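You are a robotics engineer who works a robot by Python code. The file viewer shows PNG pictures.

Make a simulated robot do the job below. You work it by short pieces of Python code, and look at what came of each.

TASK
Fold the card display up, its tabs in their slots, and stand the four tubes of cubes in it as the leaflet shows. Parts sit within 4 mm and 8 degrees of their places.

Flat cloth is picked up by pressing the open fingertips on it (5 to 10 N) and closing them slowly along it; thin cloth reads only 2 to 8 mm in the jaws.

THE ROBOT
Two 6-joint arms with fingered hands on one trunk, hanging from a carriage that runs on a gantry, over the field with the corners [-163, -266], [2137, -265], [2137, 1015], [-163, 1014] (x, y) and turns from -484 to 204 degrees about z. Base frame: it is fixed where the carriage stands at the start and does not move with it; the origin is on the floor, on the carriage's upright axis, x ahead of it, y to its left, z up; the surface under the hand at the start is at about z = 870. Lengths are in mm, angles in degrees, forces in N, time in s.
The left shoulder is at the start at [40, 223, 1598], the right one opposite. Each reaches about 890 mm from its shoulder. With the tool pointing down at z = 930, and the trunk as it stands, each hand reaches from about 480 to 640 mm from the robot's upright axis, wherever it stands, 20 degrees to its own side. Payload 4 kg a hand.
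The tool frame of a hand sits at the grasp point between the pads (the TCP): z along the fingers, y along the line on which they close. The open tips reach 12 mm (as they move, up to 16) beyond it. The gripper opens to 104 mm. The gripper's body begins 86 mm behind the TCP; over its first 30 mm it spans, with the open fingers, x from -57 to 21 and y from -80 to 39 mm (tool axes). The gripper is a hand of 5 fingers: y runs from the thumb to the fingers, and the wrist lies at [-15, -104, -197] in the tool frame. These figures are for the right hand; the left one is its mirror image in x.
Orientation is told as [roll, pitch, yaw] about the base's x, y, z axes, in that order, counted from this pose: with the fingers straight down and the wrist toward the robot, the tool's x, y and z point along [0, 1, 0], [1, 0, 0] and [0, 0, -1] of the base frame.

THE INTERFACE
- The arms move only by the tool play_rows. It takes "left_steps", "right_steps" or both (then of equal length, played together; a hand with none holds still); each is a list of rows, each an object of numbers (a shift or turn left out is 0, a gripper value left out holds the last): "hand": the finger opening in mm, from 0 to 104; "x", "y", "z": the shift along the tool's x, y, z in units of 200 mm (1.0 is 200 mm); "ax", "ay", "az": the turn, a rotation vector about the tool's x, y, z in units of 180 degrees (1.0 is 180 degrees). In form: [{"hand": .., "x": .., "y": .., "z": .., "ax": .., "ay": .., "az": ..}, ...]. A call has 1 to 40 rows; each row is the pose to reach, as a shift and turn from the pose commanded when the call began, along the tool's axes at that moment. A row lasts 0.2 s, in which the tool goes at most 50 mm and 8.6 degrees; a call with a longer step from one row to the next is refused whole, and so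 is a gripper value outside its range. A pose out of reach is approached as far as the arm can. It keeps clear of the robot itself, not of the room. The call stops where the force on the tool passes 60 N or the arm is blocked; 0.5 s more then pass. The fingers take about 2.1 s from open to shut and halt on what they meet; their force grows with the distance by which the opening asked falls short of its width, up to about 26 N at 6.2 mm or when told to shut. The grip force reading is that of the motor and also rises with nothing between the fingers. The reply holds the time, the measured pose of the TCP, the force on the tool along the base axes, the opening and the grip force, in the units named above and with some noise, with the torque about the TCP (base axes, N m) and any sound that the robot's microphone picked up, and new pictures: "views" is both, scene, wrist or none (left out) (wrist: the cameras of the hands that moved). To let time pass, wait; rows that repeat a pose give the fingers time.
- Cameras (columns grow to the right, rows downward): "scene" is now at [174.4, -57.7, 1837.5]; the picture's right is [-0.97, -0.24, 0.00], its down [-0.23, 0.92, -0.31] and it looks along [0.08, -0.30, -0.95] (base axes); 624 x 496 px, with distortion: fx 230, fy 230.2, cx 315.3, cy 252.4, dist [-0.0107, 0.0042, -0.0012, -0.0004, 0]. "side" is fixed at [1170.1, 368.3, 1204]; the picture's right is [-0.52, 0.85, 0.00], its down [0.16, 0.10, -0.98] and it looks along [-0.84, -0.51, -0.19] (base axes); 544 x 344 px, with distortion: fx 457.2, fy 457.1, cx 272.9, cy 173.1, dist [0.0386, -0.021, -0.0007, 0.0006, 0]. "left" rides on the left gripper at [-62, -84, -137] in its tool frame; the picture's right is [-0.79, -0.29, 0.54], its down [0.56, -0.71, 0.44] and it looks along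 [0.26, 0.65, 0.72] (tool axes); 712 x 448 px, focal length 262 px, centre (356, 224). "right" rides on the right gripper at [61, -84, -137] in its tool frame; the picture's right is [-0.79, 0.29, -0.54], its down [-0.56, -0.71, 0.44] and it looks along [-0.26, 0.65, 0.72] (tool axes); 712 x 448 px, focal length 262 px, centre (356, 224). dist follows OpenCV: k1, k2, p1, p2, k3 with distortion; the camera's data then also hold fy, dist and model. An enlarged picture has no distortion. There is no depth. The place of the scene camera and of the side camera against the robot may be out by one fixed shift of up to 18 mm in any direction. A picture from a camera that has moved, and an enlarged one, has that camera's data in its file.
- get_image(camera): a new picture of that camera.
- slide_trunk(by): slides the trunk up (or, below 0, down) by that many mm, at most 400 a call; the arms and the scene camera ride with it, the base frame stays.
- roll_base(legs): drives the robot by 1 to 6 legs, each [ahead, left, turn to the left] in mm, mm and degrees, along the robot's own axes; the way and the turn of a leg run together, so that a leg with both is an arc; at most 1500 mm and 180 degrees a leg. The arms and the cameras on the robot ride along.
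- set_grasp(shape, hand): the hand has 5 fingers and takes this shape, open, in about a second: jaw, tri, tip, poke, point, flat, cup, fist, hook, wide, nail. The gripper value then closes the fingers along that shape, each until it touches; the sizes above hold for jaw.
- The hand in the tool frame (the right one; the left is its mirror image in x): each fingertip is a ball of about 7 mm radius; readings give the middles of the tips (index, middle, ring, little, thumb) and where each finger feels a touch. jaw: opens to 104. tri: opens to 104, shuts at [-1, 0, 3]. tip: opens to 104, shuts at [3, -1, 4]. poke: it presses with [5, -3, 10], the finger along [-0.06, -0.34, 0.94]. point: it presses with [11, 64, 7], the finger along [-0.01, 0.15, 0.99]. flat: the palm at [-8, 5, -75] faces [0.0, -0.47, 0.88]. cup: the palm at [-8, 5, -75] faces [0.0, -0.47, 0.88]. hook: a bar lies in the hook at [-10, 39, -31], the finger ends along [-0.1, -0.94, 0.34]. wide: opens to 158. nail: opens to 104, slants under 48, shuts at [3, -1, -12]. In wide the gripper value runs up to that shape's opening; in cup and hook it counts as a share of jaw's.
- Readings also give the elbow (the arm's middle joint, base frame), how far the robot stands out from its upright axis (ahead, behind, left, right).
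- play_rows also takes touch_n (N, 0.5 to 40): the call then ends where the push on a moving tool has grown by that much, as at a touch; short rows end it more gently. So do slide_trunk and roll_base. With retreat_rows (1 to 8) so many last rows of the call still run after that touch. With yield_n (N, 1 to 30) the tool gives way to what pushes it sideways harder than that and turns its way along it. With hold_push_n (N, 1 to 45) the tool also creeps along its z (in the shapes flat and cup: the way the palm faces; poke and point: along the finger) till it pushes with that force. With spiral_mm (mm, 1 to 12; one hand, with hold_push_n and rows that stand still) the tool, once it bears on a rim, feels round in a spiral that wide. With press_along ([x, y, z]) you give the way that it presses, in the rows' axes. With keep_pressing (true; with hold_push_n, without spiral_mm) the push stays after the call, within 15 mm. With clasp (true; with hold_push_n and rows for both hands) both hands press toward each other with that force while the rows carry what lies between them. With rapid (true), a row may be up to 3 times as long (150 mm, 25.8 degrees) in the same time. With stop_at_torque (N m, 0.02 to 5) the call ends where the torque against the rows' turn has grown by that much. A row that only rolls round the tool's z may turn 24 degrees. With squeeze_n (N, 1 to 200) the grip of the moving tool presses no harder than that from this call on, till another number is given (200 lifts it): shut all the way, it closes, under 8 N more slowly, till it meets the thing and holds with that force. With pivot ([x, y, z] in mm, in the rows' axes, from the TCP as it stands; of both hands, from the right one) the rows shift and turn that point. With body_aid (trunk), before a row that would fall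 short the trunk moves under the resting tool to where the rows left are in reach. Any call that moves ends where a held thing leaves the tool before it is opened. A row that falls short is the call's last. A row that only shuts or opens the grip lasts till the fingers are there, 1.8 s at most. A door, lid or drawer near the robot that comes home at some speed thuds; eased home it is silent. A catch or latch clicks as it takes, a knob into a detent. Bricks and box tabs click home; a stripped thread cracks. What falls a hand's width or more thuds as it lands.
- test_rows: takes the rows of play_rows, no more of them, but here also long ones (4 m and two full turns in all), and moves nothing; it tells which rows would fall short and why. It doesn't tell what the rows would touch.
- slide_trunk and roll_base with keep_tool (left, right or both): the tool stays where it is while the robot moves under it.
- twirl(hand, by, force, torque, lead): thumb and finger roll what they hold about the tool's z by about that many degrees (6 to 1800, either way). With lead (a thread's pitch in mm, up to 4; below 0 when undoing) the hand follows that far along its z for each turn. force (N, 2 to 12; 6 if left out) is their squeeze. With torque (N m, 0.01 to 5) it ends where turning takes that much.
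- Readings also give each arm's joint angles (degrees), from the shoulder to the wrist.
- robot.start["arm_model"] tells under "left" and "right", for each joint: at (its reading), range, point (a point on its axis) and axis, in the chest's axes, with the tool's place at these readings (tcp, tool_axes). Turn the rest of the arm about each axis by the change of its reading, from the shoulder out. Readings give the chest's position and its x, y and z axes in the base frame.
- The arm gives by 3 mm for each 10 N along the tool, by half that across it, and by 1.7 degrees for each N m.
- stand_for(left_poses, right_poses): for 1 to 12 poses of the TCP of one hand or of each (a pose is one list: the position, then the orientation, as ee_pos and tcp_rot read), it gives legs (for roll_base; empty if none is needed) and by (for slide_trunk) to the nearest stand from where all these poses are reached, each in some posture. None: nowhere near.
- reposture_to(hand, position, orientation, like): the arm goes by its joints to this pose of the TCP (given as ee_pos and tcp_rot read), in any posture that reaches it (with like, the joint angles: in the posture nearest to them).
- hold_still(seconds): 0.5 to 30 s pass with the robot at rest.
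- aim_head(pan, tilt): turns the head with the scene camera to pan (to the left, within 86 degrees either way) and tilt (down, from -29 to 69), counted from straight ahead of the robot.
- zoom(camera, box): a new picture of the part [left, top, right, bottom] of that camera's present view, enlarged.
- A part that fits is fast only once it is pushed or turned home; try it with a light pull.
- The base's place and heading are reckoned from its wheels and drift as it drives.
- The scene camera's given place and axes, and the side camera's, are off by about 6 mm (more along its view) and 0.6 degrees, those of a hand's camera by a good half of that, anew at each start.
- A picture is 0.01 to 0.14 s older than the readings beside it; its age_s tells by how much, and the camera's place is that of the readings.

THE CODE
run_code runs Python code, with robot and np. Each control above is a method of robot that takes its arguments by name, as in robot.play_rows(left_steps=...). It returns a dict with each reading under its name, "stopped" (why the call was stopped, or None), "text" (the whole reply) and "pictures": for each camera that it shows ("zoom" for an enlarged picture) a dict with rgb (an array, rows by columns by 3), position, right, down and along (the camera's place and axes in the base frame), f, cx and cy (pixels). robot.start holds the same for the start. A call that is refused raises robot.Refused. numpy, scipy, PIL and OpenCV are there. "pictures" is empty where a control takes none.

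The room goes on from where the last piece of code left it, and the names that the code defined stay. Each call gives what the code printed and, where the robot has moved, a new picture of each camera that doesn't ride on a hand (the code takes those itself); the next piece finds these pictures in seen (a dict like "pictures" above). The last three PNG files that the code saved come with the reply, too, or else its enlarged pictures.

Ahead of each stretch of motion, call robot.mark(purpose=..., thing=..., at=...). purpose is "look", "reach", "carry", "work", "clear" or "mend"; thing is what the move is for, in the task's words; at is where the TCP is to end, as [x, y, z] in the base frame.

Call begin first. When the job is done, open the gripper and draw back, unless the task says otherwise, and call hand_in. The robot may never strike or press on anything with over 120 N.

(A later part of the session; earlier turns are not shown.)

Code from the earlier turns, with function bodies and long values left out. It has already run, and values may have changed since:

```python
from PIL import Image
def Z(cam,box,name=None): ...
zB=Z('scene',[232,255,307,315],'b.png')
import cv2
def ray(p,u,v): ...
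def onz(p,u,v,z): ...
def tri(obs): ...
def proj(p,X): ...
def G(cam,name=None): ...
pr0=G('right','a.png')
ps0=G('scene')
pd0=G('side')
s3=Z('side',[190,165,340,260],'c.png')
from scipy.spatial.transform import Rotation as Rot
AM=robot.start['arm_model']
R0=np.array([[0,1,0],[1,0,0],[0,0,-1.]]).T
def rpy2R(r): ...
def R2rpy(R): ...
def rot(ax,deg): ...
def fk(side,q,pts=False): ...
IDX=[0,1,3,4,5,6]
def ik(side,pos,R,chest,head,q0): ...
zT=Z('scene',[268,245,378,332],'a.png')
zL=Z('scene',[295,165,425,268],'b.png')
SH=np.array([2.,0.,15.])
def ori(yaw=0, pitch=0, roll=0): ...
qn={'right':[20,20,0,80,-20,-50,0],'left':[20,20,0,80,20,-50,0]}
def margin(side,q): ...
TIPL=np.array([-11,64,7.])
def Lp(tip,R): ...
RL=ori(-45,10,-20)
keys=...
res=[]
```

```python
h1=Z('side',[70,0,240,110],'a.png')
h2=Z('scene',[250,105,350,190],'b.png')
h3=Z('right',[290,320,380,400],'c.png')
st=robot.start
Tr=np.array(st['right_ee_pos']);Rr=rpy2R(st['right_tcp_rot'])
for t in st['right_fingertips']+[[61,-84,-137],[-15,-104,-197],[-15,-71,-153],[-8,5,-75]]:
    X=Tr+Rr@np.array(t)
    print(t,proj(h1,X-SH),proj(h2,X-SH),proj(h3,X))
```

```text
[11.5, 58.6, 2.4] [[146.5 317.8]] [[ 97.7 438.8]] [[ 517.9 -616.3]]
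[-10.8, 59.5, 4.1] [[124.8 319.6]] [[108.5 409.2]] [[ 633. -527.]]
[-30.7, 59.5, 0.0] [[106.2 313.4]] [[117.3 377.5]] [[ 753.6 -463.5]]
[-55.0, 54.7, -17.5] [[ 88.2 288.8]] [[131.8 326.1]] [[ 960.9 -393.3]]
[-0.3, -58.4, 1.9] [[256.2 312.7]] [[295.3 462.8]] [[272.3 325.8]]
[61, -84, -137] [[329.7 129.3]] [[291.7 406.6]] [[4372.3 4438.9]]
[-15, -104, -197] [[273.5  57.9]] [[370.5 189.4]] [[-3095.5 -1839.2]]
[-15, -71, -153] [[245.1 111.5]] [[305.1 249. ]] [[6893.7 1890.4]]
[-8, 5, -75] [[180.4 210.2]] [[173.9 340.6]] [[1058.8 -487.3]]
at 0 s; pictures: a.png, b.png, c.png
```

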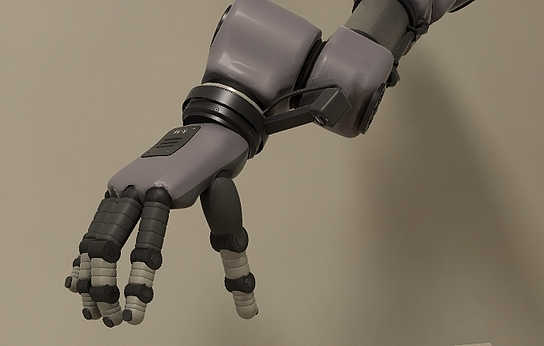

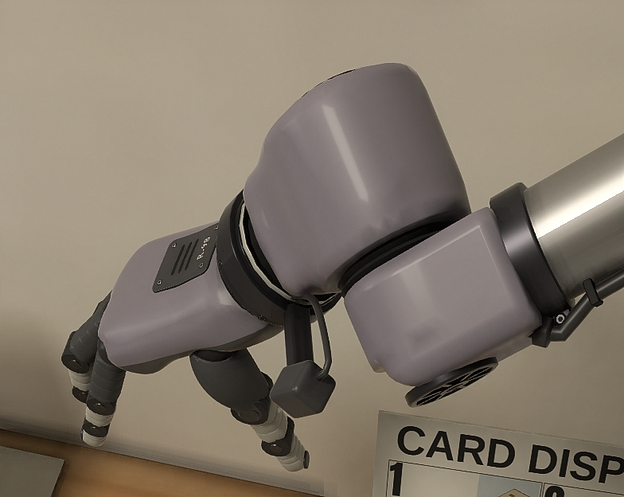

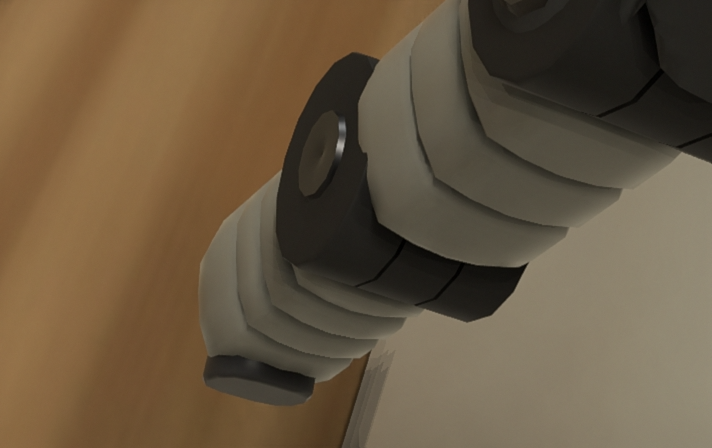

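```python
TZ=870.
def caps(a,b,ra,rb=None,n=None):
    a=np.array(a,float);b=np.array(b,float);rb=ra if rb is None else rb
    n=n or max(2,int(np.linalg.norm(b-a)/min(ra,rb)*1.2)+1)
    t=np.linspace(0,1,n)[:,None]; return np.c_[a+(b-a)*t,ra+(rb-ra)*t]
def hand_model(side,shape,w=104,tips=None):
    S=[caps([-15,-116,-213],[-15,-85,-172],47),caps([-15,-71,-153],[-15,-68,-149],42),caps([61,-84,-137],[25,-78,-148],17,12)]
    for x in (-40,-18,4): S.append(caps([x,-45,-125],[x,20,-84],19))
    kn=[[11,30,-76],[-10,32,-78],[-31,29,-78],[-50,22,-80]]
    if tips is None:
        k=w/104
        op=np.array([[11,58,3],[-10,59,4],[-31,59,0],[-55,55,-18],[0,-60,2.]]);sh=np.array([[6,7,4],[-10,7,4],[-26,8,0],[-45,9,-12],[0,-8,3.]])
        tips=sh+(op-sh)*k
        if shape=='point': tips=np.array([[11,64,0],[-10,-5,-35],[-28,-5,-38],[-45,-5,-42],[5,-15,-22.]])
    tips=np.array(tips,float)
    for i in range(4):
        mid=np.array([(kn[i][0]+tips[i][0])/2,max(29,(kn[i][1]+tips[i][1])/2+8),min(-24,(kn[i][2]+tips[i][2])/2)]) if not(shape=='point' and i>0) else np.array([kn[i][0],28,-25.])
        S+= [caps(kn[i],mid,11),caps(mid,tips[i],10,7)]
    tm=np.array([0,min(-38,tips[4][1]*.8),-55])
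    S+=[caps([0,-33,-100],tm,19,13),caps(tm,tips[4],12,7)]
    S=np.vstack(S)
    if side=='left': S[:,0]*=-1
    return S
def arm_spheres(side,q,chest,head):
    m=AM[side]; T,RR,PP=fk(side,q,True); C=rot([0,0,1],head)
    R=np.eye(3)
    for i in (0,1,3): R=R@rot(m['axis'][i],q[i]-m['at'][i])
    a5=-R@np.array(m['axis'][4]); a5*=np.sign(a5@(PP[5]-PP[4]))
    e=PP[4]+a5*((PP[5]-PP[4])@a5)
    S=np.vstack([caps(PP[4],e,42),caps(e,e+(e-PP[5])*0.1,52),caps(PP[3],PP[4],55),caps(PP[1],PP[3],60)])
    S[:,:3]=S[:,:3]@C.T+chest; return S
def world(S,p,R): return np.c_[S[:,:3]@R.T+p,S[:,3]]
def sd_box(P,c,h,R=np.eye(3)):
    d=np.abs((P-np.array(c))@R)-np.array(h); return np.linalg.norm(np.maximum(d,0),axis=1)+np.minimum(d.max(1),0)
def sd_cyl(P,xy,r,top):
    d=np.c_[np.linalg.norm(P[:,:2]-np.array(xy),axis=1)-r,P[:,2]-top]; return np.linalg.norm(np.maximum(d,0),axis=1)+np.minimum(d.max(1),0)
def leaf(bl,br,tl):
    bl,br,tl=map(np.array,(bl,br,tl)); ex=(br-bl)/np.linalg.norm(br-bl); up=tl-bl; up=up-ex*(up@ex); L=np.linalg.norm(up); up=up/L
    R=np.c_[ex,up,np.cross(ex,up)]; c=(bl+br)/2+up*L/2
    return lambda P: sd_box(P,c,[np.linalg.norm(br-bl)/2,L/2,3],R)
OBS={'table':lambda P: sd_box(P,[400,-375,TZ-50],[900,305,50]),'wall':lambda P:P[:,1]+675,
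 'leafCard':leaf([309,-425,TZ],[-116,-457,TZ],[322,-573,1146]),'leafCube':leaf([627,-467,TZ],[1050,-467,TZ],[626,-613,1137]),
 'post1':lambda P:sd_cyl(P,[602,-198],6,975),'post2':lambda P:sd_cyl(P,[802,-192],6,975),'plate':lambda P:sd_box(P,[702,-197,TZ],[128,52,14]),
 'bar':lambda P:sd_box(P,[680,-392,TZ],[124,18,12]),'knobs':lambda P:sd_box(P,[690,-325,TZ],[55,22,18]),'blocks':lambda P:sd_box(P,[930,-260,TZ],[130,130,35]),
 'board':lambda P:sd_box(P,[175,-279,TZ],[101,71,12]),
 'purple':lambda P:sd_cyl(P,[151,-300],22,972),'orange':lambda P:sd_cyl(P,[37,-243],22,960),'green':lambda P:sd_cyl(P,[122,-128],22,960)}
def clear(S,skip=()):
    out={k:float((f(S[:,:3])-S[:,3]).min()) for k,f in OBS.items() if k not in skip}
    k=min(out,key=out.get); return round(out[k]),k
def pair(A,B):
    return float((np.linalg.norm(A[:,None,:3]-B[None,:,:3],axis=2)-A[:,None,3]-B[None,:,3]).min())
HL=hand_model('left','point')
Rposes=[([415,-500,885],ori(0,-15,0),40),([415,-425,925],ori(0,0,0),40),([415,-410,950],ori(0,50,0),3),([430,-350,950],ori(0,0,0),90),([430,-280,940],ori(0,0,0),90)]
RS=[world(hand_model('right','jaw',w),np.array(p),R) for p,R,w in Rposes]
out=[]
for yaw in range(-90,1,15):
  for pitch in (-15,0,15):
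    for roll in (-15,-30,-45):
        R=ori(yaw,pitch,roll)
        A=world(HL,Lp([497,-432,873],R),R);B=world(HL,Lp([503,-262,873],R),R)
        far=np.linalg.norm(HL[:,:3]-TIPL,axis=1)>35
        out.append((yaw,pitch,roll,clear(A[far]),round(min(pair(A,r) for r in RS[:2])),clear(B[far]),round(min(pair(B,r) for r in RS[1:]))))
for o in sorted(out,key=lambda o:-min(o[3][0]+8,o[4],o[5][0]+8,o[6]))[:14]: print(o)
```

```text
(-90, -15, -15, (16, 'table'), 44, (16, 'table'), 25)
(-75, -15, -15, (16, 'table'), 49, (16, 'table'), 26)
(-60, -15, -15, (16, 'table'), 53, (16, 'table'), 28)
(-45, -15, -15, (16, 'table'), 53, (13, 'post1'), 28)
(-30, -15, -15, (16, 'table'), 30, (13, 'plate'), 27)
(-75, 0, -15, (7, 'table'), 69, (7, 'table'), 40)
(-60, 0, -15, (7, 'table'), 71, (7, 'table'), 40)
(-90, 0, -15, (-1, 'leafCube'), 66, (7, 'table'), 40)
(-60, -15, -30, (-1, 'table'), 67, (-1, 'table'), 45)
(-45, -15, -30, (-1, 'table'), 71, (-1, 'table'), 46)
(-30, -15, -30, (-1, 'table'), 65, (-1, 'table'), 46)
(-75, 15, -15, (-3, 'table'), 75, (-3, 'table'), 52)
(-15, -15, -15, (7, 'bar'), 5, (2, 'plate'), 16)
(-75, -15, -30, (-4, 'leafCube'), 61, (-1, 'table'), 43)
at 0 s; pictures: none, as the robot has not moved
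```

```python
RL=ori(-62,0,-14)
keys={'right':[([360,-271,895],ori(0,0,-25)),([255,-145,935],ori(-40,0,62)),([415,-505,885],ori(0,-15,0)),([415,-440,925],ori(0,0,0)),([415,-410,950],ori(0,45,0)),([425,-380,900],ori(0,0,0)),([430,-280,940],ori(0,0,0))],
 'left':[(Lp([497,-432,873],RL),RL),(Lp([503,-262,873],RL),RL)]}
import time;t0=time.time()
res=[]
for head in (-90,-105,-120):
 for X in (560,620,680):
  for Y in (20,90):
    for Zc in (1420,1480):
      worst=[]
      for s in keys:
        for p,R in keys[s]:
            q,e,PP=ik(s,p,R,np.array([X,Y,Zc]),head,qn[s])
            worst.append(-e if e>0.5 else margin(s,q).min())
      res.append((round(min(worst)),head,X,Y,Zc,np.round(worst)))
for r_ in sorted(res,key=lambda a:-a[0])[:10]: print(r_)
print(time.time()-t0)
```

```text
(-20, -105, 680, 90, 1480, array([  6.,  16., -19.,   8.,  17.,   7.,   4.,   8., -20.]))
(-24, -90, 560, 90, 1480, array([ -1., -21.,  11.,   6.,  10.,   3., -24.,   8.,   0.]))
(-25, -105, 620, 90, 1480, array([-11.,  29., -17.,   1.,   9.,  -2., -25.,  13.,   2.]))
(-25, -120, 680, 20, 1480, array([-17.,  44., -15., -22.,   9., -20., -25.,  15., -11.]))
(-26, -105, 620, 20, 1480, array([-14.,  -4.,   4.,  -4.,  11.,  -9., -26.,   9., -12.]))
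(-31, -90, 620, 90, 1480, array([  9.,  19.,  17.,  14.,  17.,  11.,   5.,   2., -31.]))
(-34, -90, 560, 20, 1480, array([-11.,  11.,   9.,   2.,  -2.,  -3., -34.,   4., -12.]))
(-37, -105, 680, 90, 1420, array([  2., -18.,   9.,   6.,  12.,   5.,   0.,   6., -37.]))
(-38, -90, 560, 90, 1420, array([-31.,  10.,  10.,   3.,   2.,  -3., -38.,   5., -16.]))
(-39, -105, 620, 90, 1420, array([-35.,  11.,   3.,  -9.,   3., -19., -39.,  12.,  -7.]))
18.049739360809326
at 0 s; pictures: none, as the robot has not moved
```

```python
from scipy.interpolate import PchipInterpolator, CubicSpline
from scipy.spatial.transform import Slerp, RotationSpline
ST=robot.start
def upd(r,show=True):
    global ST
    ST=r
    if show: brief(r)
    return r
def brief(r):
    print('t',r.get('time_s'),'stopped:',r['stopped'])
    for s in ('left','right'):
        if s+'_ee_pos' in r:
            print(' ',s[0].upper(),r[s+'_ee_pos'],r[s+'_tcp_rot'],'F',r[s+'_ft_force'],'M',r[s+'_moment'],'w',r[s+'_gripper_width'],'ff',r[s+'_finger_force'])
    known=('time_s','left_','right_','trunk travel','robot x','stands out','chest','head pan')
    for l in r['text'].split('\n'):
        if not l.startswith(known) or 'touch' in l or 'mean' in l: print('  |',l)
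def pose(s): return np.array(ST[s+'_ee_pos'],float),rpy2R(ST[s+'_tcp_rot'])
def base(): return np.array(ST['chest position'],float),ST['robot x, y, heading'][2]
def path(way,v=40,w=7.5,n=None,ease=True):
    # way: list of (p,R,hand); smooth path through them, resampled
    P=np.array([a[0] for a in way],float); Rs=Rot.from_matrix([a[1] for a in way])
    d=np.maximum(np.linalg.norm(np.diff(P,axis=0),axis=1)/v,np.degrees((Rs[:-1].inv()*Rs[1:]).magnitude())/w); d=np.maximum(d,0.3)
    t=np.r_[0,np.cumsum(d)]
    fp=PchipInterpolator(t,P); rv=(Rs[0].inv()*Rs).as_rotvec(); fr=PchipInterpolator(t,rv)
    H=[a[2] if len(a)>2 else None for a in way]; hk=[i for i,h in enumerate(H) if h is not None]
    tt=np.linspace(0,t[-1],400); PP=fp(tt); RR=Rs[0]*Rot.from_rotvec(fr(tt))
    c=np.r_[0,np.cumsum(np.maximum(np.maximum(np.linalg.norm(np.diff(PP,axis=0),axis=1)/v,np.degrees((RR[:-1].inv()*RR[1:]).magnitude())/w),1e-6))]
    need=int(np.ceil(c[-1]+(1 if ease and c[-1]>2 else 0))); n=max(n or 0,need,1)
    wt=np.ones(n)
    if ease and n>3: wt[0]=.55; wt[-1]=.45
    ts=np.interp(np.cumsum(wt)/wt.sum()*c[-1],c,tt)
    return [(fp(x),(Rs[0]*Rot.from_rotvec(fr(x))).as_matrix(),float(np.interp(x,t[hk],[H[i] for i in hk])) if hk else None) for x in ts]
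def torows(p0,Rc,poses):
    out=[]
    for a in poses:
        d=Rc.T@(np.array(a[0])-p0)/200; rv=Rot.from_matrix(Rc.T@a[1]).as_rotvec()/np.pi
        r=dict(x=float(d[0]),y=float(d[1]),z=float(d[2]),ax=float(rv[0]),ay=float(rv[1]),az=float(rv[2]))
        if len(a)>2 and a[2] is not None: r['hand']=float(a[2])
        out.append(r)
    return out
def check(side,poses,H=None,chest=None,head=None,skip=(),q=None,every=1,verbose=True):
    c0,h0=base(); chest=c0 if chest is None else np.array(chest,float); head=h0 if head is None else head
    q=np.array(ST[side+'_joint angles']) if q is None else q
    worst=(1e9,);mc=(1e9,);Ss=[];me=0
    for i,a in enumerate(poses):
        q,e,PP=ik(side,a[0],a[1],chest,head,q); m=margin(side,q); me=max(me,e)
        if m.min()<worst[0]: worst=(round(m.min(),1),'J%d'%m.argmin(),i)
        S=np.vstack([world(H if H is not None else hand_model(side,'jaw',a[2] if len(a)>2 and a[2] is not None else ST[side+'_gripper_width']),a[0],a[1]),arm_spheres(side,q,chest,head)]);Ss.append(S)
        c=clear(S,skip)
        if c[0]<mc[0]: mc=(c[0],c[1],i)
    if verbose: print(side,'n',len(poses),'ikerr %.1f'%me,'margin',worst,'clear',mc,'q end',q[IDX].round())
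    return Ss,q
def play(left=None,right=None,frm=None,**kw):
    a={}
    if left is not None and right is not None:
        n=max(len(left),len(right)); left=left+[left[-1]]*(n-len(left)); right=right+[right[-1]]*(n-len(right))
    for s,ps in (('left',left),('right',right)):
        if ps is not None: a[s+'_steps']=torows(*((frm or {}).get(s) or pose(s)),ps)
    return upd(robot.play_rows(**a,**kw))
def rel(pw,Rw,stand):
    X,Y,Zc,h=stand; c,h0=base(); C=rot([0,0,1],h0-h)
    return c+C@(np.array(pw,float)-np.array([X,Y,Zc])),C@Rw
STAND=(605,105,1480,-90)
pR,RR_=rel([405,-268,1010],ori(0,0,-25),STAND); pL,RL_=rel([650,-370,1040],ori(-55,0,-14),STAND)
print(pR,pL)
PR=path([pose('right')+(104,),(pR,RR_,75)]); PL=path([pose('left'),(pL,RL_)],n=len(PR)); PR=path([pose('right')+(104,),(pR,RR_,75)],n=len(PL))
A,_=check('right',PR);B,_=check('left',PL);print(min(pair(a,b) for a,b in zip(A,B)))
print(robot.test_rows(left_steps=torows(*pose('left'),PL),right_steps=torows(*pose('right'),PR))['text'])
```

```text
[ 373.1 -200.  1127.4] [ 475.1   45.  1157.4]
right n 12 ikerr 45.1 margin (np.float64(0.0), 'J1', 9) clear (73, 'wall', 0) q end [-16. -23. 116. -29. -59. -18.]
left n 12 ikerr 0.0 margin (np.float64(4.5), 'J1', 11) clear (268, 'post1', 11) q end [ 16. -18.  97.  19. -98. -42.]
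106.23148478154812
left hand would fall short: row 10, 11, 12 (row 10: the arm would meet the robot's body; short by 6.0 mm and 1.0 degrees; another posture of the arm reaches the last pose; with body_aid the robot looks for a place from which the rows are in reach)
right hand would fall short: row 9, 10, 11, 12 (row 9: the arm would meet the robot's body; short by 24.0 mm and 2.0 degrees; another posture of the arm reaches the last pose; with body_aid the robot looks for a place from which the rows are in reach)
left fingertips at the last pose, as now bent (base frame): [[499.0, -9.0, 1157.0], [516.0, 2.0, 1151.0], [533.0, 14.0, 1150.0], [554.0, 33.0, 1161.0], [440.0, 93.0, 1155.0]]
right fingertips at the last pose, as now bent (base frame): [[431.0, -190.0, 1120.0], [432.0, -210.0, 1128.0], [432.0, -227.0, 1141.0], [428.0, -241.0, 1167.0], [314.0, -200.0, 1126.0]]
at 0 s; pictures: scene, side
```

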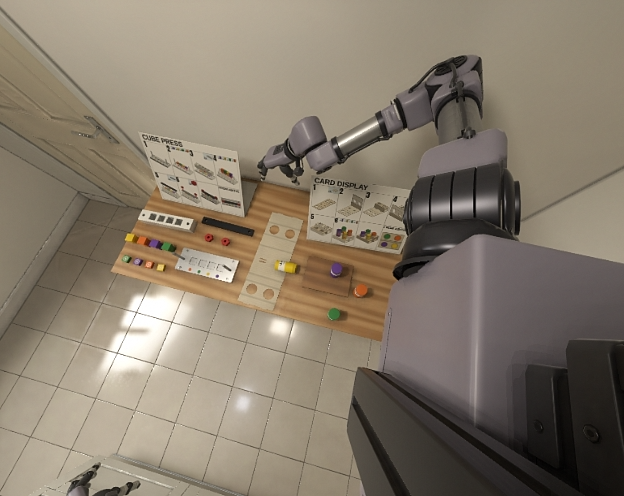

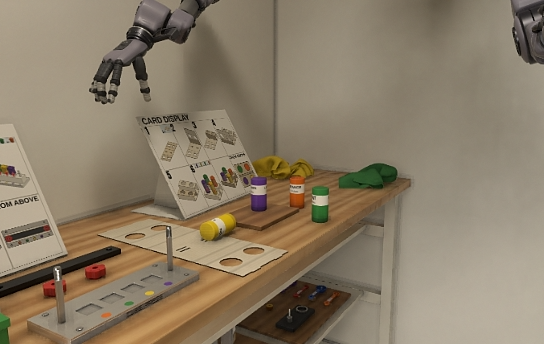

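```python
import re
def tq(side,q):
    c,h=base(); T,R=fk(side,q); C=rot([0,0,1],h); return C@T+c,C@R
def test(side,poses):
    return robot.test_rows(**{side+'_steps':torows(*pose(side),poses)})['text']
q0=np.array(ST['right_joint angles'])
for j1,j4 in [(-45,110),(-25,110),(-10,100),(10,90),(25,70),(40,40)]:
    qs=[np.array([j1,a,0,j4,10,-60,0.]) for a in (30,15,6,3,0,-3,-6,-9,-12,-15,-18,-21)]
    t=test('right',[tq('right',q) for q in qs])
    m=re.search(r'row (\d+):([^;]*);',t)
    print(j1,j4,(qs[int(m.group(1))-1][1],m.group(2)) if m else t[:100])
```

```text
-45 110 (np.float64(30.0), " the arm can't take that pose from this posture")
-25 110 (np.float64(-12.0), " the arm would meet the robot's body")
-10 100 (np.float64(-12.0), " the arm would meet the robot's body")
10 90 (np.float64(-12.0), " the arm would meet the robot's body")
25 70 (np.float64(-15.0), " the arm would meet the robot's body")
40 40 (np.float64(-21.0), " the arm would meet the robot's body")
at 0 s; pictures: scene, side
```

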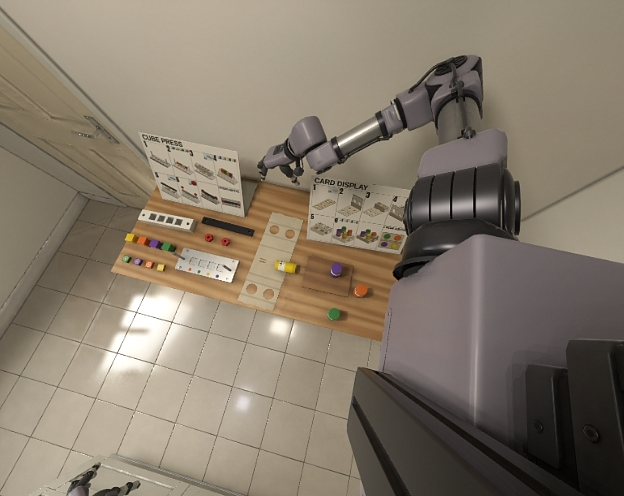

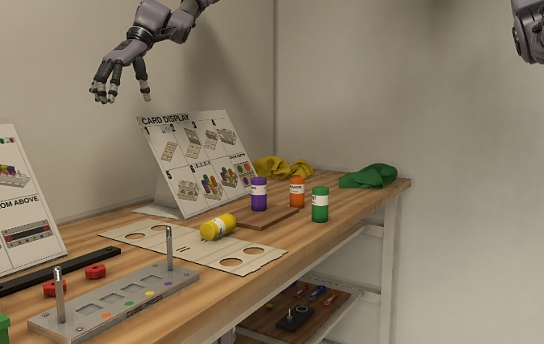

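```python
from scipy.optimize import minimize
def margin(side,q):
    rg=np.array(AM[side]['range'])[IDX].copy(); x=q[IDX]
    rg[1,0]=np.interp(q[0],[10,25,40,50],[-9.5,-12.5,-18.5,-23]); rg[2,0]=14
    return np.minimum(x-rg[:,0],rg[:,1]-x)
# faster ik
def fkJ(side,q):
    m=AM[side]; R=np.eye(3); t=np.zeros(3); P=[];A=[];PP=[]
    for i in range(7):
        p=np.array(m['point'][i]); PP.append(R@p+t)
        if i==2: continue
        a=np.array(m['axis'][i]); a=a/np.linalg.norm(a); P.append(R@p+t);A.append(R@a)
        Ri=cv2.Rodrigues(a*np.radians(q[i]-m['at'][i]))[0]
        t=R@(p-Ri@p)+t; R=R@Ri
    T=R@np.array(m['tcp'])+t; RR=R@np.array(m['tool_axes']).T
    A=np.array(A);J=np.r_[np.cross(A,T-np.array(P)).T,200*A.T]
    return T,RR,np.array(PP),J
def ik(side,pos,R,chest,head,q0):
    C=rot([0,0,1],head); p=C.T@(np.array(pos)-chest); Rc=C.T@R; q=np.array(q0,float).copy()
    for it in range(60):
        T,RR,PP,J=fkJ(side,q); e=np.r_[p-T,200*cv2.Rodrigues(Rc@RR.T)[0].ravel()]; n=np.linalg.norm(e)
        if n<0.2: break
        dq=np.degrees(J.T@np.linalg.solve(J@J.T+(2+min(n,60)*.3)**2*np.eye(6),e)); dq*=min(1,20/np.abs(dq).max())
        q[IDX]+=dq; q[3]=max(q[3],2)
    return q,n,(PP@C.T+chest)
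def score(stand,keys):
    o=[]
    for s in keys:
        for p,R in keys[s]:
            q,e,PP=ik(s,p,R,np.array(stand[:3],float),stand[3],qn[s]); o.append(margin(s,q).min()-max(e-0.5,0))
    return np.array(o)
def best(keys,x0=(600,150,1430,-90),fixh=False):
    sc=np.array([40,40,40,0 if fixh else 8.])
    f=lambda x:-np.log(np.mean(np.exp(-np.minimum(score(np.array(x0)+x*sc,keys),25)/2)))*-2
    s=minimize(f,np.zeros(4),method='Nelder-Mead',options=dict(maxfev=160,initial_simplex=np.r_[np.zeros((1,4)),np.eye(4)]))
    x=np.array(x0)+s.x*sc; print(x.round(),score(x,keys).round()); return x
qn={'right':[20,0,0,80,10,-60,0],'left':[20,0,0,80,50,-70,-60]}
K0={'right':[([405,-268,1000],ori(0,0,-22)),([362,-271,895],ori(0,0,-22)),([255,-145,935],ori(-40,0,62))]}
K1={'right':[([415,-505,885],ori(0,-12,0)),([415,-430,930],ori(0,0,0))],'left':[(Lp([497,-432,873],RL),RL)]}
RL2=ori(-75,5,-12)
K2={'right':[([410,-465,910],ori(0,0,0)),([410,-400,950],ori(0,45,0)),([425,-400,900],ori(0,0,10)),([430,-280,940],ori(0,0,15))],'left':[(Lp([503,-262,873],RL2),RL2)]}
t0=time.time()
b0=best(K0,fixh=True);b1=best(K1);b2=best(K2)
b01=best({'right':K0['right']+K1['right'],'left':K1['left']})
print(time.time()-t0)
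```

```text
[ 841.  128. 1462.  -90.] [28. 32. 33.]
[ 617.  179. 1380.  -89.] [16.  3.  3.]
[ 623.  177. 1501.  -99.] [ 2.  6.  1. -3. -4.]
[ 752.  109. 1446.  -98.] [ 0. 11. 31.  9. 12. -3.]
20.80356001853943
at 0 s; pictures: none, as the robot has not moved
```

```python
def oriH(pitch,roll,yaw=-2.4):  # roll about the pinch line first, then pitch about the crease
    return ori(yaw,pitch,roll)
RL=ori(-70,5,-10);RL2=ori(-85,10,-5)
K1={'right':[([415,-505,885],oriH(-12,5)),([415,-430,930],oriH(0,18))],'left':[(Lp([497,-432,873],RL),RL)]}
K2={'right':[([410,-465,910],oriH(0,20)),([410,-400,950],oriH(45,20)),([425,-400,900],oriH(0,15)),([430,-280,940],oriH(0,20))],'left':[(Lp([503,-262,873],RL2),RL2)]}
K0={'right':[([395,-268,980],ori(0,0,-12)),([362,-271,895],ori(0,0,-15)),([255,-145,935],ori(-40,0,68))]}
b1=best(K1);b2=best(K2)
b01=best({'right':K0['right']+K1['right'],'left':K1['left']},x0=(640,120,1450,-90))
b012=best({'right':K0['right']+K1['right']+K2['right'],'left':K1['left']+K2['left']},x0=(620,120,1470,-90))
```

```text
[ 576.  214. 1310.  -90.] [12.  7.  9.]
[ 594.  197. 1504.  -93.] [ 7. 14.  4.  0. -0.]
[ 718.  165. 1368.  -96.] [ 4. 10. 23.  8. 18.  1.]
[ 626.   30. 1558.  -92.] [ -9.   1.  27.   7.   8.   9.  12.   5.   7.  -2. -11.]
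at 0 s; pictures: none, as the robot has not moved
```

```python
def detail(stand,keys):
    for s in keys:
        for p,R in keys[s]:
            q,e,PP=ik(s,p,R,np.array(stand[:3],float),stand[3],qn[s]); print('  ',s[0],np.round(p),'e%.0f'%e,q[IDX].round(),'m',margin(s,q).min().round(),'wrist',PP[5].round(),'elb',PP[3].round())
detail(b2,K2)
for x0 in [(560,260,1300,-90),(600,200,1350,-105),(520,230,1350,-78)]:
    b=best(K2,x0=x0)
qn_keep=dict(qn)
qn['left']=[10,0,0,90,-130,70,110]
b=best(K2,x0=(620,150,1450,-90));detail(b,K2)
b=best({'right':K0['right']+K1['right']+K2['right'],'left':K1['left']+K2['left']},x0=(640,100,1480,-90))
qn=qn_keep
```

```text
r [ 410 -465  910] e8 [ 40.  -4.  29.  19. -32.  -3.] m 14.0 wrist [ 333. -349. 1093.] elb [ 377. -115. 1307.]
   r [ 410 -400  950] e0 [  10.    5.   64.  121.  -21. -106.] m 14.0 wrist [ 337. -195. 1004.] elb [ 336.   79. 1172.]
   r [ 425 -400  900] e0 [ 24.  -8.  51.   7. -38.   1.] m 4.0 wrist [ 364. -293. 1087.] elb [ 409.   -2. 1206.]
   r [ 430 -280  940] e0 [  0.  -9.  91.  11. -55.  -0.] m 0.0 wrist [ 353. -172. 1120.] elb [ 424.  134. 1164.]
   l [ 568. -268.  868.] e0 [ 24. -13.  47.  38. -70. -89.] m -0.0 wrist [ 707. -288. 1042.] elb [ 730.  -17. 1211.]
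[ 521.  358. 1210.  -81.] [17. 11. 19.  9.  7.]
[ 587.  310. 1313.  -91.] [10.  8. 12.  2.  4.]
[ 558.  328. 1310.  -83.] [12. 11. 16.  8.  6.]
[ 639.  301. 1324.  -87.] [16. 18. 19. 15.  9.]
   r [ 410 -465  910] e0 [ 57.   5.  30.  23. -49.  -1.] m 16.0 wrist [ 333. -357. 1090.] elb [ 402.  -54. 1162.]
   r [ 410 -400  950] e0 [ 17.   7.  85.  41. -21. -19.] m 18.0 wrist [ 337. -195. 1004.] elb [ 381.  122. 1005.]
   r [ 425 -400  900] e0 [ 37.   2.  65.  12. -63.   8.] m 19.0 wrist [ 364. -293. 1087.] elb [ 416.   20. 1067.]
   r [ 430 -280  940] e0 [ 17.   5. 103.  17. -80.  15.] m 15.0 wrist [ 353. -172. 1120.] elb [ 397.  121. 1004.]
   l [ 568. -268.  868.] e0 [  48.  -13.   23. -139.   71.   89.] m 9.0 wrist [ 707. -288. 1042.] elb [ 801.   -0. 1121.]
[ 684.   71. 1496.  -97.] [-3.  4. 32. 12. 11. 13. 25.  8. 13.  2. -4.]
at 0 s; pictures: none, as the robot has not moved
```

```python
robot.mark(purpose='reach',thing='card display',at=[560,-440,880])
r=upd(robot.set_grasp(shape='point',hand='left'))
print(r['text'])
G('left','a.png');
```

```text
t 1.6 stopped: None
  L [592.9, 424.8, 1103.9] [0.1, 0.0, 0.0] F [-0.1, -0.4, -0.3] M [0.02, 0.03, 0.01] w 0.0 ff 0.1
  R [407.0, -493.4, 1185.5] [0.0, -0.1, 0.1] F [0.3, 0.5, 0.4] M [-0.01, 0.01, 0.01] w 103.7 ff 0.1
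time_s: 1.6
left_ee_pos: [592.9, 424.8, 1103.9]
left_tcp_rot: [0.1, 0.0, 0.0]
left_ft_force: [-0.1, -0.4, -0.3]
left_moment: [0.02, 0.03, 0.01]
left_gripper_width: 0.0
left_finger_force: 0.1
left_shape: point
left_fingertips: [[-12.0, 66.1, -2.3], [10.1, -7.6, -52.0], [25.5, -10.4, -56.9], [42.4, -12.3, -59.6], [-18.6, 33.0, -26.6]]
left_joint angles: [21.3, 19.4, 0.0, 72.8, 22.1, -58.2, -6.6]
left_elbow: [186.0, 336.4, 1307.4]
right_ee_pos: [407.0, -493.4, 1185.5]
right_tcp_rot: [0.0, -0.1, 0.1]
right_ft_force: [0.3, 0.5, 0.4]
right_moment: [-0.01, 0.01, 0.01]
right_gripper_width: 103.7
right_finger_force: 0.1
right_shape: jaw
right_fingertips: [[11.5, 58.6, 2.4], [-10.8, 59.5, 4.1], [-30.7, 59.5, 0.0], [-55.0, 54.7, -17.5], [-0.3, -58.4, 1.9]]
right_joint angles: [-36.4, 75.9, 0.0, 113.3, 32.1, -31.4, 47.2]
right_elbow: [16.2, -556.2, 1509.2]
trunk travel left (down, up): [-771.0, 29.0]
robot x, y, heading: [0.7, -2.0, 0.0]
stands out: [667.0, 94.0, 487.0, 630.0]
chest position: [0.1, -0.0, 1597.4]
chest axes: [[1.0, 0.0, 0.0], [0.0, 1.0, 0.0], [0.0, 0.0, 1.0]]
head pan, tilt: [-76.0, 71.7]
at 2 s; pictures: scene, side, a.png
```

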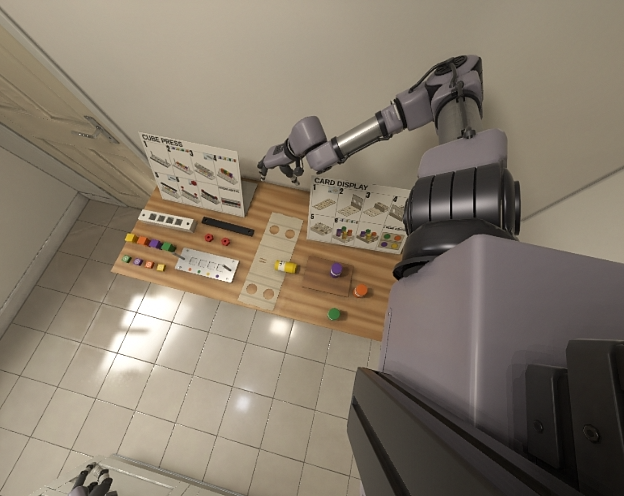

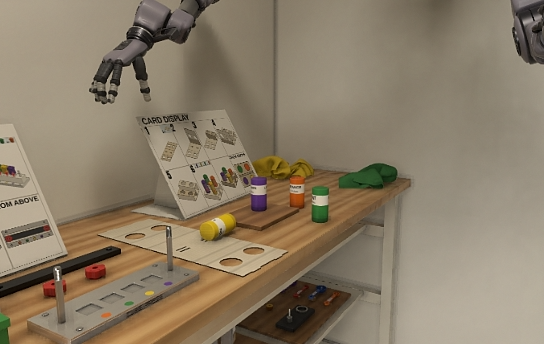

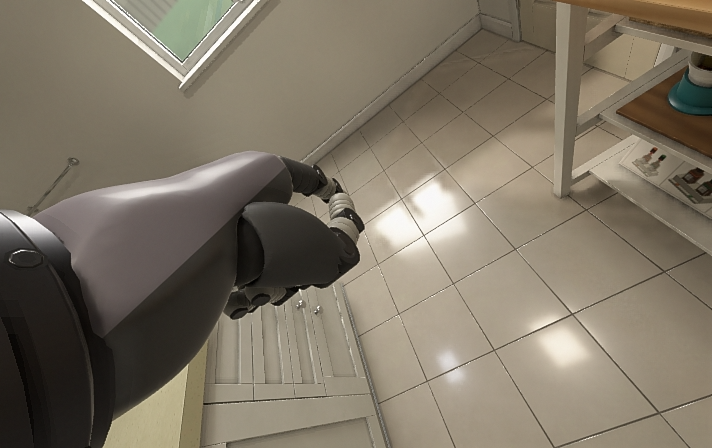

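```python
TIPL=np.array([-12,66.1,-2.3])
def point_model():
    S=[caps([-15,-116,-213],[-15,-85,-172],47),caps([-15,-71,-153],[-15,-68,-149],42),caps([61,-84,-137],[25,-78,-148],17,12)]
    for x in (-40,-18,4): S.append(caps([x,-45,-125],[x,20,-84],19))
    S+=[caps([11,30,-76],[12,57,-44],11),caps([12,57,-44],[12,66,-2.3],10,7)]
    for x,t in ((-10,[-10,-8,-52]),(-29,[-25,-10,-57]),(-47,[-42,-12,-60])): S+=[caps([x,30,-78],[x,26,-36],11),caps([x,26,-36],[x,0,-34],10),caps([x,0,-34],t,9)]
    S+=[caps([0,-33,-100],[14,-14,-46],19,13),caps([14,-14,-46],[18.6,33,-26.6],12,7)]
    S=np.vstack(S);S[:,0]*=-1;return S
HL=point_model(); farL=np.linalg.norm(HL[:,:3]-TIPL,axis=1)>30
for a in [(-70,5,-10),(-70,15,-5),(-75,15,0),(-65,12,-10),(-85,15,0),(-95,12,0)]:
    R=ori(*a); print(a,'wrist',R@(np.array([15,-104,-197])-TIPL),clear(world(HL,Lp([497,-432,880],R),R)[farL]),clear(world(HL,Lp([503,-262,880],R),R)[farL]))
RL=ori(-72,14,-4)
K0={'right':[([386,-269,960],ori(0,0,-6)),([386,-269,894],ori(0,0,-10)),([255,-135,942],ori(-45,0,80))]}
K1={'right':[([415,-505,885],oriH(-12,3)),([415,-430,930],oriH(0,15))],'left':[(Lp([497,-432,880],RL),RL)]}
KK={'right':K0['right']+K1['right'],'left':K1['left']}
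for x0 in [(660,200,1330,-90),(660,120,1440,-90)]:
    b=best(KK,x0=x0); detail(b,KK)
```

```text
(-70, 5, -10) wrist [195.2   6.8 171.5] (15, 'table') (13, 'plate')
(-70, 15, -5) wrist [216.   31.9 141.1] (6, 'bar') (4, 'plate')
(-75, 15, 0) wrist [214.4  29.5 144. ] (6, 'bar') (4, 'plate')
(-65, 12, -10) wrist [211.6  32.  147.6] (7, 'table') (2, 'plate')
(-85, 15, 0) wrist [216.2  -8.2 144. ] (10, 'bar') (5, 'plate')
(-95, 12, 0) wrist [203.7 -44.9 155.1] (4, 'leafCube') (14, 'plate')
[ 680.  208. 1310.  -91.] [ 8.  5.  9. 11. 19.  3.]
   r [ 386 -269  960] e0 [ 10.  -1. 121.  -5. -93.  -5.] m 8.0 wrist [ 392. -165. 1158.] elb [462.  84. 976.]
   r [ 386 -269  894] e0 [  4.  -4. 113. -11. -80.  -7.] m 5.0 wrist [ 406. -165. 1091.] elb [480. 117. 970.]
   r [ 255 -135  942] e0 [-57.  66. 117.  82.  39.  54.] m 9.0 wrist [190.  78. 961.] elb [ 142.  278. 1210.]
   r [ 415 -505  885] e0 [ 59.  -1.  25.   1. -59.   3.] m 11.0 wrist [ 392. -443. 1099.] elb [ 456. -139. 1161.]
   r [ 415 -430  930] e0 [ 30.   4.  84.  16. -76.   7.] m 19.0 wrist [ 354. -323. 1117.] elb [ 426.  -26. 1029.]
   l [ 561. -424.  861.] e0 [ 58. -20.  18.  40. -56. -72.] m 3.0 wrist [ 711. -405. 1026.] elb [ 780. -128. 1171.]
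[ 686.  123. 1450.  -94.] [ 7.  5. 29. 17. 13.  2.]
   r [ 386 -269  960] e0 [-12.  -2. 116.  -5. -67.  -7.] m 7.0 wrist [ 392. -165. 1158.] elb [ 478.  135. 1107.]
   r [ 386 -269  894] e0 [-12.  -4. 103. -11. -53.  -6.] m 5.0 wrist [ 405. -165. 1091.] elb [ 491.  139. 1109.]
   r [ 255 -135  942] e0 [-37.  28.  76.   4.  45. 104.] m 29.0 wrist [190.  78. 961.] elb [ 309.  264. 1189.]
   r [ 415 -505  885] e0 [ 42.  -3.  32.   1. -49.   1.] m 17.0 wrist [ 392. -443. 1099.] elb [ 461. -157. 1216.]
   r [ 415 -430  930] e0 [ 14.   3.  83.  18. -60.   0.] m 13.0 wrist [ 354. -323. 1117.] elb [ 438.  -16. 1125.]
   l [ 561. -424.  861.] e1 [ 45. -18.  16.  46. -46. -86.] m 2.0 wrist [ 711. -405. 1026.] elb [ 783. -169. 1231.]
at 2 s; pictures: none, as the robot has not moved
```

```python
STAND=(675,140,1420,-90)
detail(STAND,KK)
pR,RR_=rel([375,-255,1020],ori(0,0,-3),STAND); pL,RL_=rel([680,-400,1000],RL,STAND)
print(pR,pL)
PL=path([pose('left'),(pL,RL_)]); PR=path([pose('right')+(104,),(pR,RR_,72)],n=len(PL))
A,_=check('right',PR);B,_=check('left',PL,HL);print(min(pair(a,b) for a,b in zip(A,B)))
ex=lambda s:[rel(p,R,STAND) for p,R in KK[s]]
print(robot.test_rows(left_steps=torows(*pose('left'),PL+ex('left')))['text'][:300])
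print(robot.test_rows(right_steps=torows(*pose('right'),PR+ex('right')))['text'][:300])
```

```text
r [ 386 -269  960] e0 [-11.  -1. 121.  -5. -73.  -2.] m 9.0 wrist [ 392. -165. 1158.] elb [ 455.  134. 1076.]
   r [ 386 -269  894] e0 [-12.  -3. 109. -12. -59.  -2.] m 6.0 wrist [ 405. -165. 1091.] elb [ 471.  144. 1078.]
   r [ 255 -135  942] e0 [-45.  32.  88.  19.  39.  94.] m 21.0 wrist [190.  78. 961.] elb [ 271.  284. 1191.]
   r [ 415 -505  885] e0 [ 39.  -0.  43.   1. -57.   3.] m 18.0 wrist [ 392. -443. 1099.] elb [ 454. -141. 1172.]
   r [ 415 -430  930] e0 [ 14.   5.  88.  17. -64.   6.] m 16.0 wrist [ 354. -323. 1117.] elb [ 419.  -12. 1095.]
   l [ 561. -424.  861.] e11 [ 50. -20.  13.  45. -47. -84.] m -1.0 wrist [ 716. -398. 1031.] elb [ 783. -184. 1261.]
[ 395.1 -300.  1197.4] [ 540.1    5.  1177.4]
right n 12 ikerr 0.0 margin (np.float64(12.3), 'J2', 11) clear (62, 'wall', 0) q end [-10.   7. 132.   2. -84.   3.]
left n 12 ikerr 0.0 margin (np.float64(-3.4), 'J1', 11) clear (257, 'post1', 11) q end [ 24. -16.  85.  33. -91. -60.]
238.38109946601537
left hand would fall short: row 11, 12, 13 (row 11: the arm would meet the robot's body; short by 12.0 mm and 2.0 degrees; the last pose is in reach with the trunk moved by -100.0 mm; with body_aid the robot looks for a place from which the rows are in reach)
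left fingertips at the last pose, as now
right hand would fall short: row 15, 16, 17 (row 15: the arm can't take that pose from this posture; short by 59.0 mm and 30.0 degrees; another posture of the arm reaches the last pose; with body_aid the robot looks for a place from which the rows are in reach)
right fingertips at the last pose, as
at 2 s; pictures: scene, side
```

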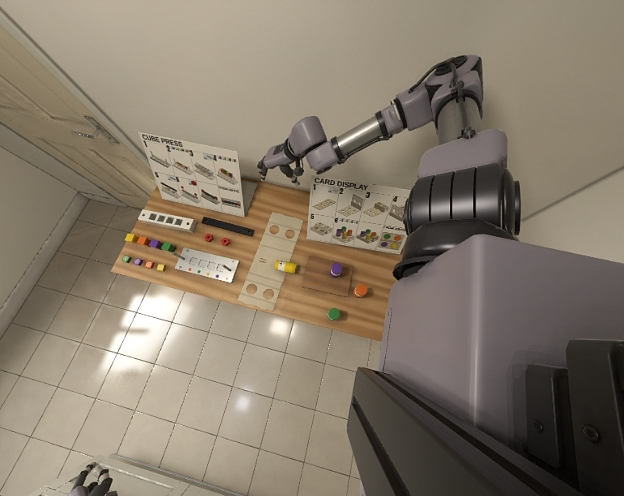

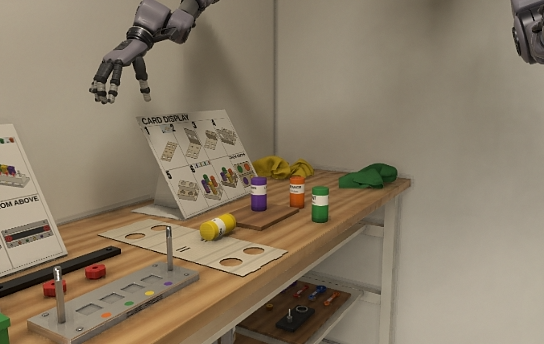

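```python
def jpath(side,qs,chest,head,v=38,w=7.5,hands=None,n=None):
    qs=np.array(qs,float); C=rot([0,0,1],head)
    d=np.maximum(np.abs(np.diff(qs,axis=0)).max(1),1); t=np.r_[0,np.cumsum(d)]; f=PchipInterpolator(t,qs)
    tt=np.linspace(0,t[-1],200); F=[fk(side,f(x)) for x in tt]
    PP=np.array([a[0] for a in F]); RR=Rot.from_matrix([a[1] for a in F])
    c=np.r_[0,np.cumsum(np.maximum(np.maximum(np.linalg.norm(np.diff(PP,axis=0),axis=1)/v,np.degrees((RR[:-1].inv()*RR[1:]).magnitude())/w),np.abs(np.diff(f(tt),axis=0)).max(1)/12+1e-6))]
    n=max(n or 0,int(np.ceil(c[-1]+1))); wt=np.ones(n); wt[0]=.55; wt[-1]=.45
    ts=np.interp(np.cumsum(wt)/wt.sum()*c[-1],c,tt); out=[]
    for x in ts:
        T,R=fk(side,f(x)); out.append((C@T+chest,C@R,None if hands is None else float(np.interp(x,t,hands))))
    return out
STAND=(680,160,1400,-90); ch=np.array(STAND[:3],float)
Rpick=ori(0,0,-10); Rpl=ori(-42,0,80)
qa=ik('right',[386,-269,894],Rpick,ch,-90,qn['right'])[0]; qb=ik('right',[375,-262,965],Rpick,ch,-90,qa)[0]
qc=ik('right',[252,-130,975],Rpl,ch,-90,[-40,30,0,90,20,40,90])[0]; qd=ik('right',[252,-130,941],Rpl,ch,-90,qc)[0]
print(qa,qb,qc,qd)
JP=jpath('right',[qa,qb,qc],ch,-90)
print(np.array([a[0] for a in JP]).round())
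def tube_sph(p,R):  # tube in hand
    a=Rpick.T@np.array([1,0,0.]); return world(caps(-a*50,a*0,24),p,R)
print('tube clear',min(clear(tube_sph(a[0],a[1])) for a in JP[2:]))
HJ=hand_model('right','jaw',43)
check('right',JP+[(np.array([252,-130,941]),Rpl)],HJ,chest=ch,head=-90,q=qa)
print(clear(world(hand_model('right','jaw',72),np.array([252,-130,941]),Rpl),skip=('table',)))
pR,RR_=rel([375,-255,1010],ori(0,0,-3),STAND); pL,RL_=rel([770,-380,1010],RL,STAND)
PL=path([pose('left'),(pL,RL_)]); PR=path([pose('right')+(104,),(pR,RR_,72)],n=len(PL))
check('right',PR);check('left',PL,HL)
print(robot.test_rows(left_steps=torows(*pose('left'),PL))['text'][:200])
print(robot.test_rows(right_steps=torows(*pose('right'),PR[::3]+[rel(a[0],a[1],STAND) for a in [([386,-269,894],Rpick)]+JP+[([252,-130,941],Rpl)]]))['text'][:300])
```

```text
[ -8.7  -2.2   0.  109.2 -10.6 -63.2  -2.8] [ -7.2   0.2   0.  121.4  -8.1 -76.9  -4.1] [-52.5  44.5   0.  101.3  37.   35.9  83.5] [-44.9  36.4   0.   90.1  19.3  38.   96. ]
[[ 383. -269.  914.]
 [ 378. -265.  949.]
 [ 361. -259.  957.]
 [ 352. -250.  937.]
 [ 347. -243.  922.]
 [ 345. -236.  911.]
 [ 342. -230.  904.]
 [ 339. -222.  900.]
 [ 335. -215.  898.]
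 [ 329. -207.  900.]
 [ 322. -198.  904.]
 [ 313. -188.  912.]
 [ 303. -177.  921.]
 [ 290. -165.  934.]
 [ 276. -152.  949.]
 [ 260. -137.  966.]
 [ 252. -130.  975.]]
tube clear (-30, 'table')
right n 18 ikerr 0.1 margin (np.float64(7.8), 'J1', 0) clear (-3, 'board', 9) q end [-45.  36.  90.  19.  38.  96.]
(24, 'green')
right n 11 ikerr 0.0 margin (np.float64(14.2), 'J2', 10) clear (64, 'wall', 0) q end [ -6.   8. 130.   4. -87.   4.]
left n 11 ikerr 0.0 margin (np.float64(8.7), 'J1', 10) clear (330, 'post1', 10) q end [ 25.  -4.  93.  46. -97. -55.]
every row is in reach
left fingertips at the last pose, as now bent (base frame): [[548.0, 26.0, 1226.0], [546.0, 114.0, 1255.0], [561.0, 122.0, 1258.0], [576.0, 129.0, 1260.0], [531.0, 61.0, 1243.0]]
every row is in reach
right fingertips at the last pose, as now bent (base frame): [[336.0, -462.0, 1149.0], [335.0, -465.0, 1128.0], [330.0, -471.0, 1108.0], [313.0, -484.0, 1087.0], [248.0, -386.0, 1138.0]]
at 2 s; pictures: scene, side
```

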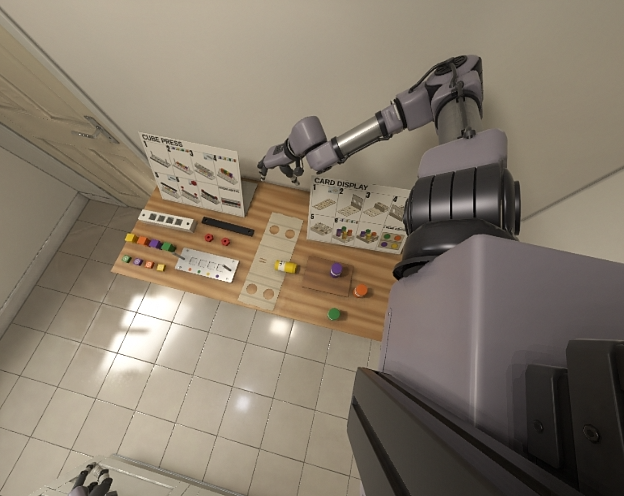

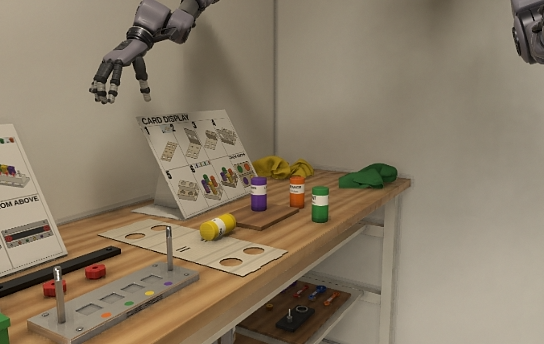

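```python
robot.mark(purpose='reach',thing='yellow tube',at=[386,-269,894])
play(left=PL,right=PR)
r=upd(robot.roll_base(legs=[[408,660,-90]]))
print(r['robot x, y, heading'],r['chest position'],r['head pan, tilt'])
```

```text
t 4.3 stopped: None
  L [537.5, 91.3, 1205.8] [-4.0, -14.2, -71.9] F [0.1, -0.5, 0.1] M [0.02, 0.0, 0.0] w 95.9 ff 0.0
  R [416.6, -303.6, 1208.2] [-2.9, 0.0, 0.0] F [-0.3, -0.9, -1.0] M [0.0, 0.01, 0.0] w 70.2 ff 0.1
  | left joints allow a turn about the tool's z of: [40.0, -30.0]
  | right joints allow a turn about the tool's z of: [40.0, -100.0]
t 8.6 stopped: None
  L [777.1, -373.4, 1206.7] [-4.2, -14.1, -161.4] F [0.0, 0.3, 0.9] M [-0.01, 0.03, 0.01] w 95.9 ff 0.0
  R [383.1, -255.9, 1207.8] [-2.8, 0.1, -89.5] F [-0.3, 0.7, 0.0] M [0.0, 0.01, -0.02] w 71.0 ff 0.1
  | cut short: leg 1
[681.7, 163.7, -89.4] [680.4, 163.1, 1598.3] [-76.0, 71.7]
at 9 s; pictures: scene, side
```

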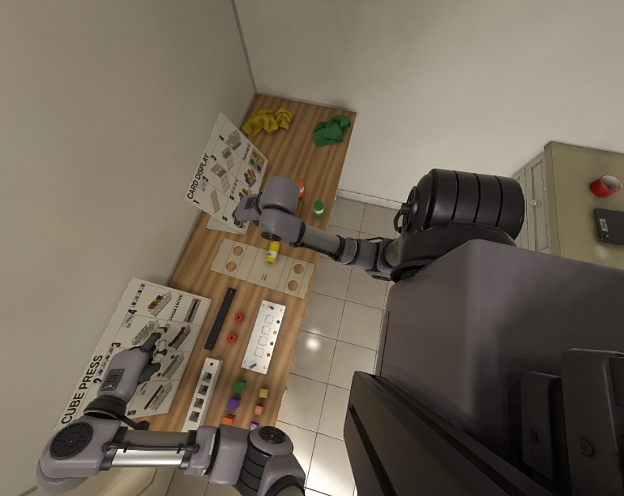

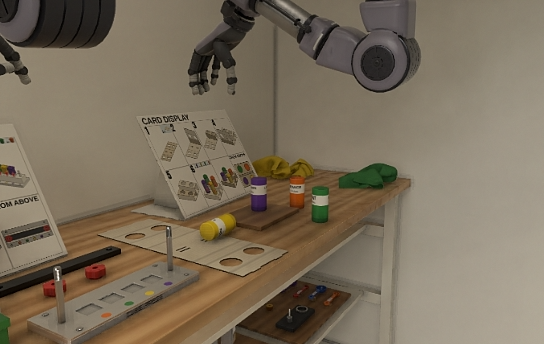

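```python
prA=G('right')
check('right',[(pose('right')[0]-[0,0,198],pose('right')[1])],chest=base()[0]-[0,0,198]);check('left',[(pose('left')[0]-[0,0,198],pose('left')[1])],HL,chest=base()[0]-[0,0,198])
upd(robot.aim_head(pan=-30,tilt=52),False)
r=upd(robot.slide_trunk(by=-198)); print(r['chest position'])
prB=G('right','a.png'); plB=G('left','b.png')
Image.fromarray(prA['rgb']).save('c.png')
```

```text
right n 1 ikerr 0.0 margin (np.float64(14.5), 'J2', 0) clear (129, 'table', 0) q end [ -6.   7. 130.   3. -87.   3.]
left n 1 ikerr 0.0 margin (np.float64(8.9), 'J1', 0) clear (107, 'leafCube', 0) q end [ 24.  -3.  93.  46. -97. -55.]
t 13.1 stopped: None
  L [777.1, -374.7, 1011.2] [-4.2, -14.1, -161.4] F [0.1, -1.0, -0.4] M [0.01, 0.01, 0.0] w 95.9 ff 0.0
  R [381.8, -256.2, 1009.5] [-2.8, 0.1, -89.5] F [0.0, 0.0, -0.8] M [0.04, -0.01, -0.01] w 71.0 ff 0.1
[681.0, 163.7, 1399.5]
at 13 s; pictures: scene, side, a.png, b.png, c.png
```

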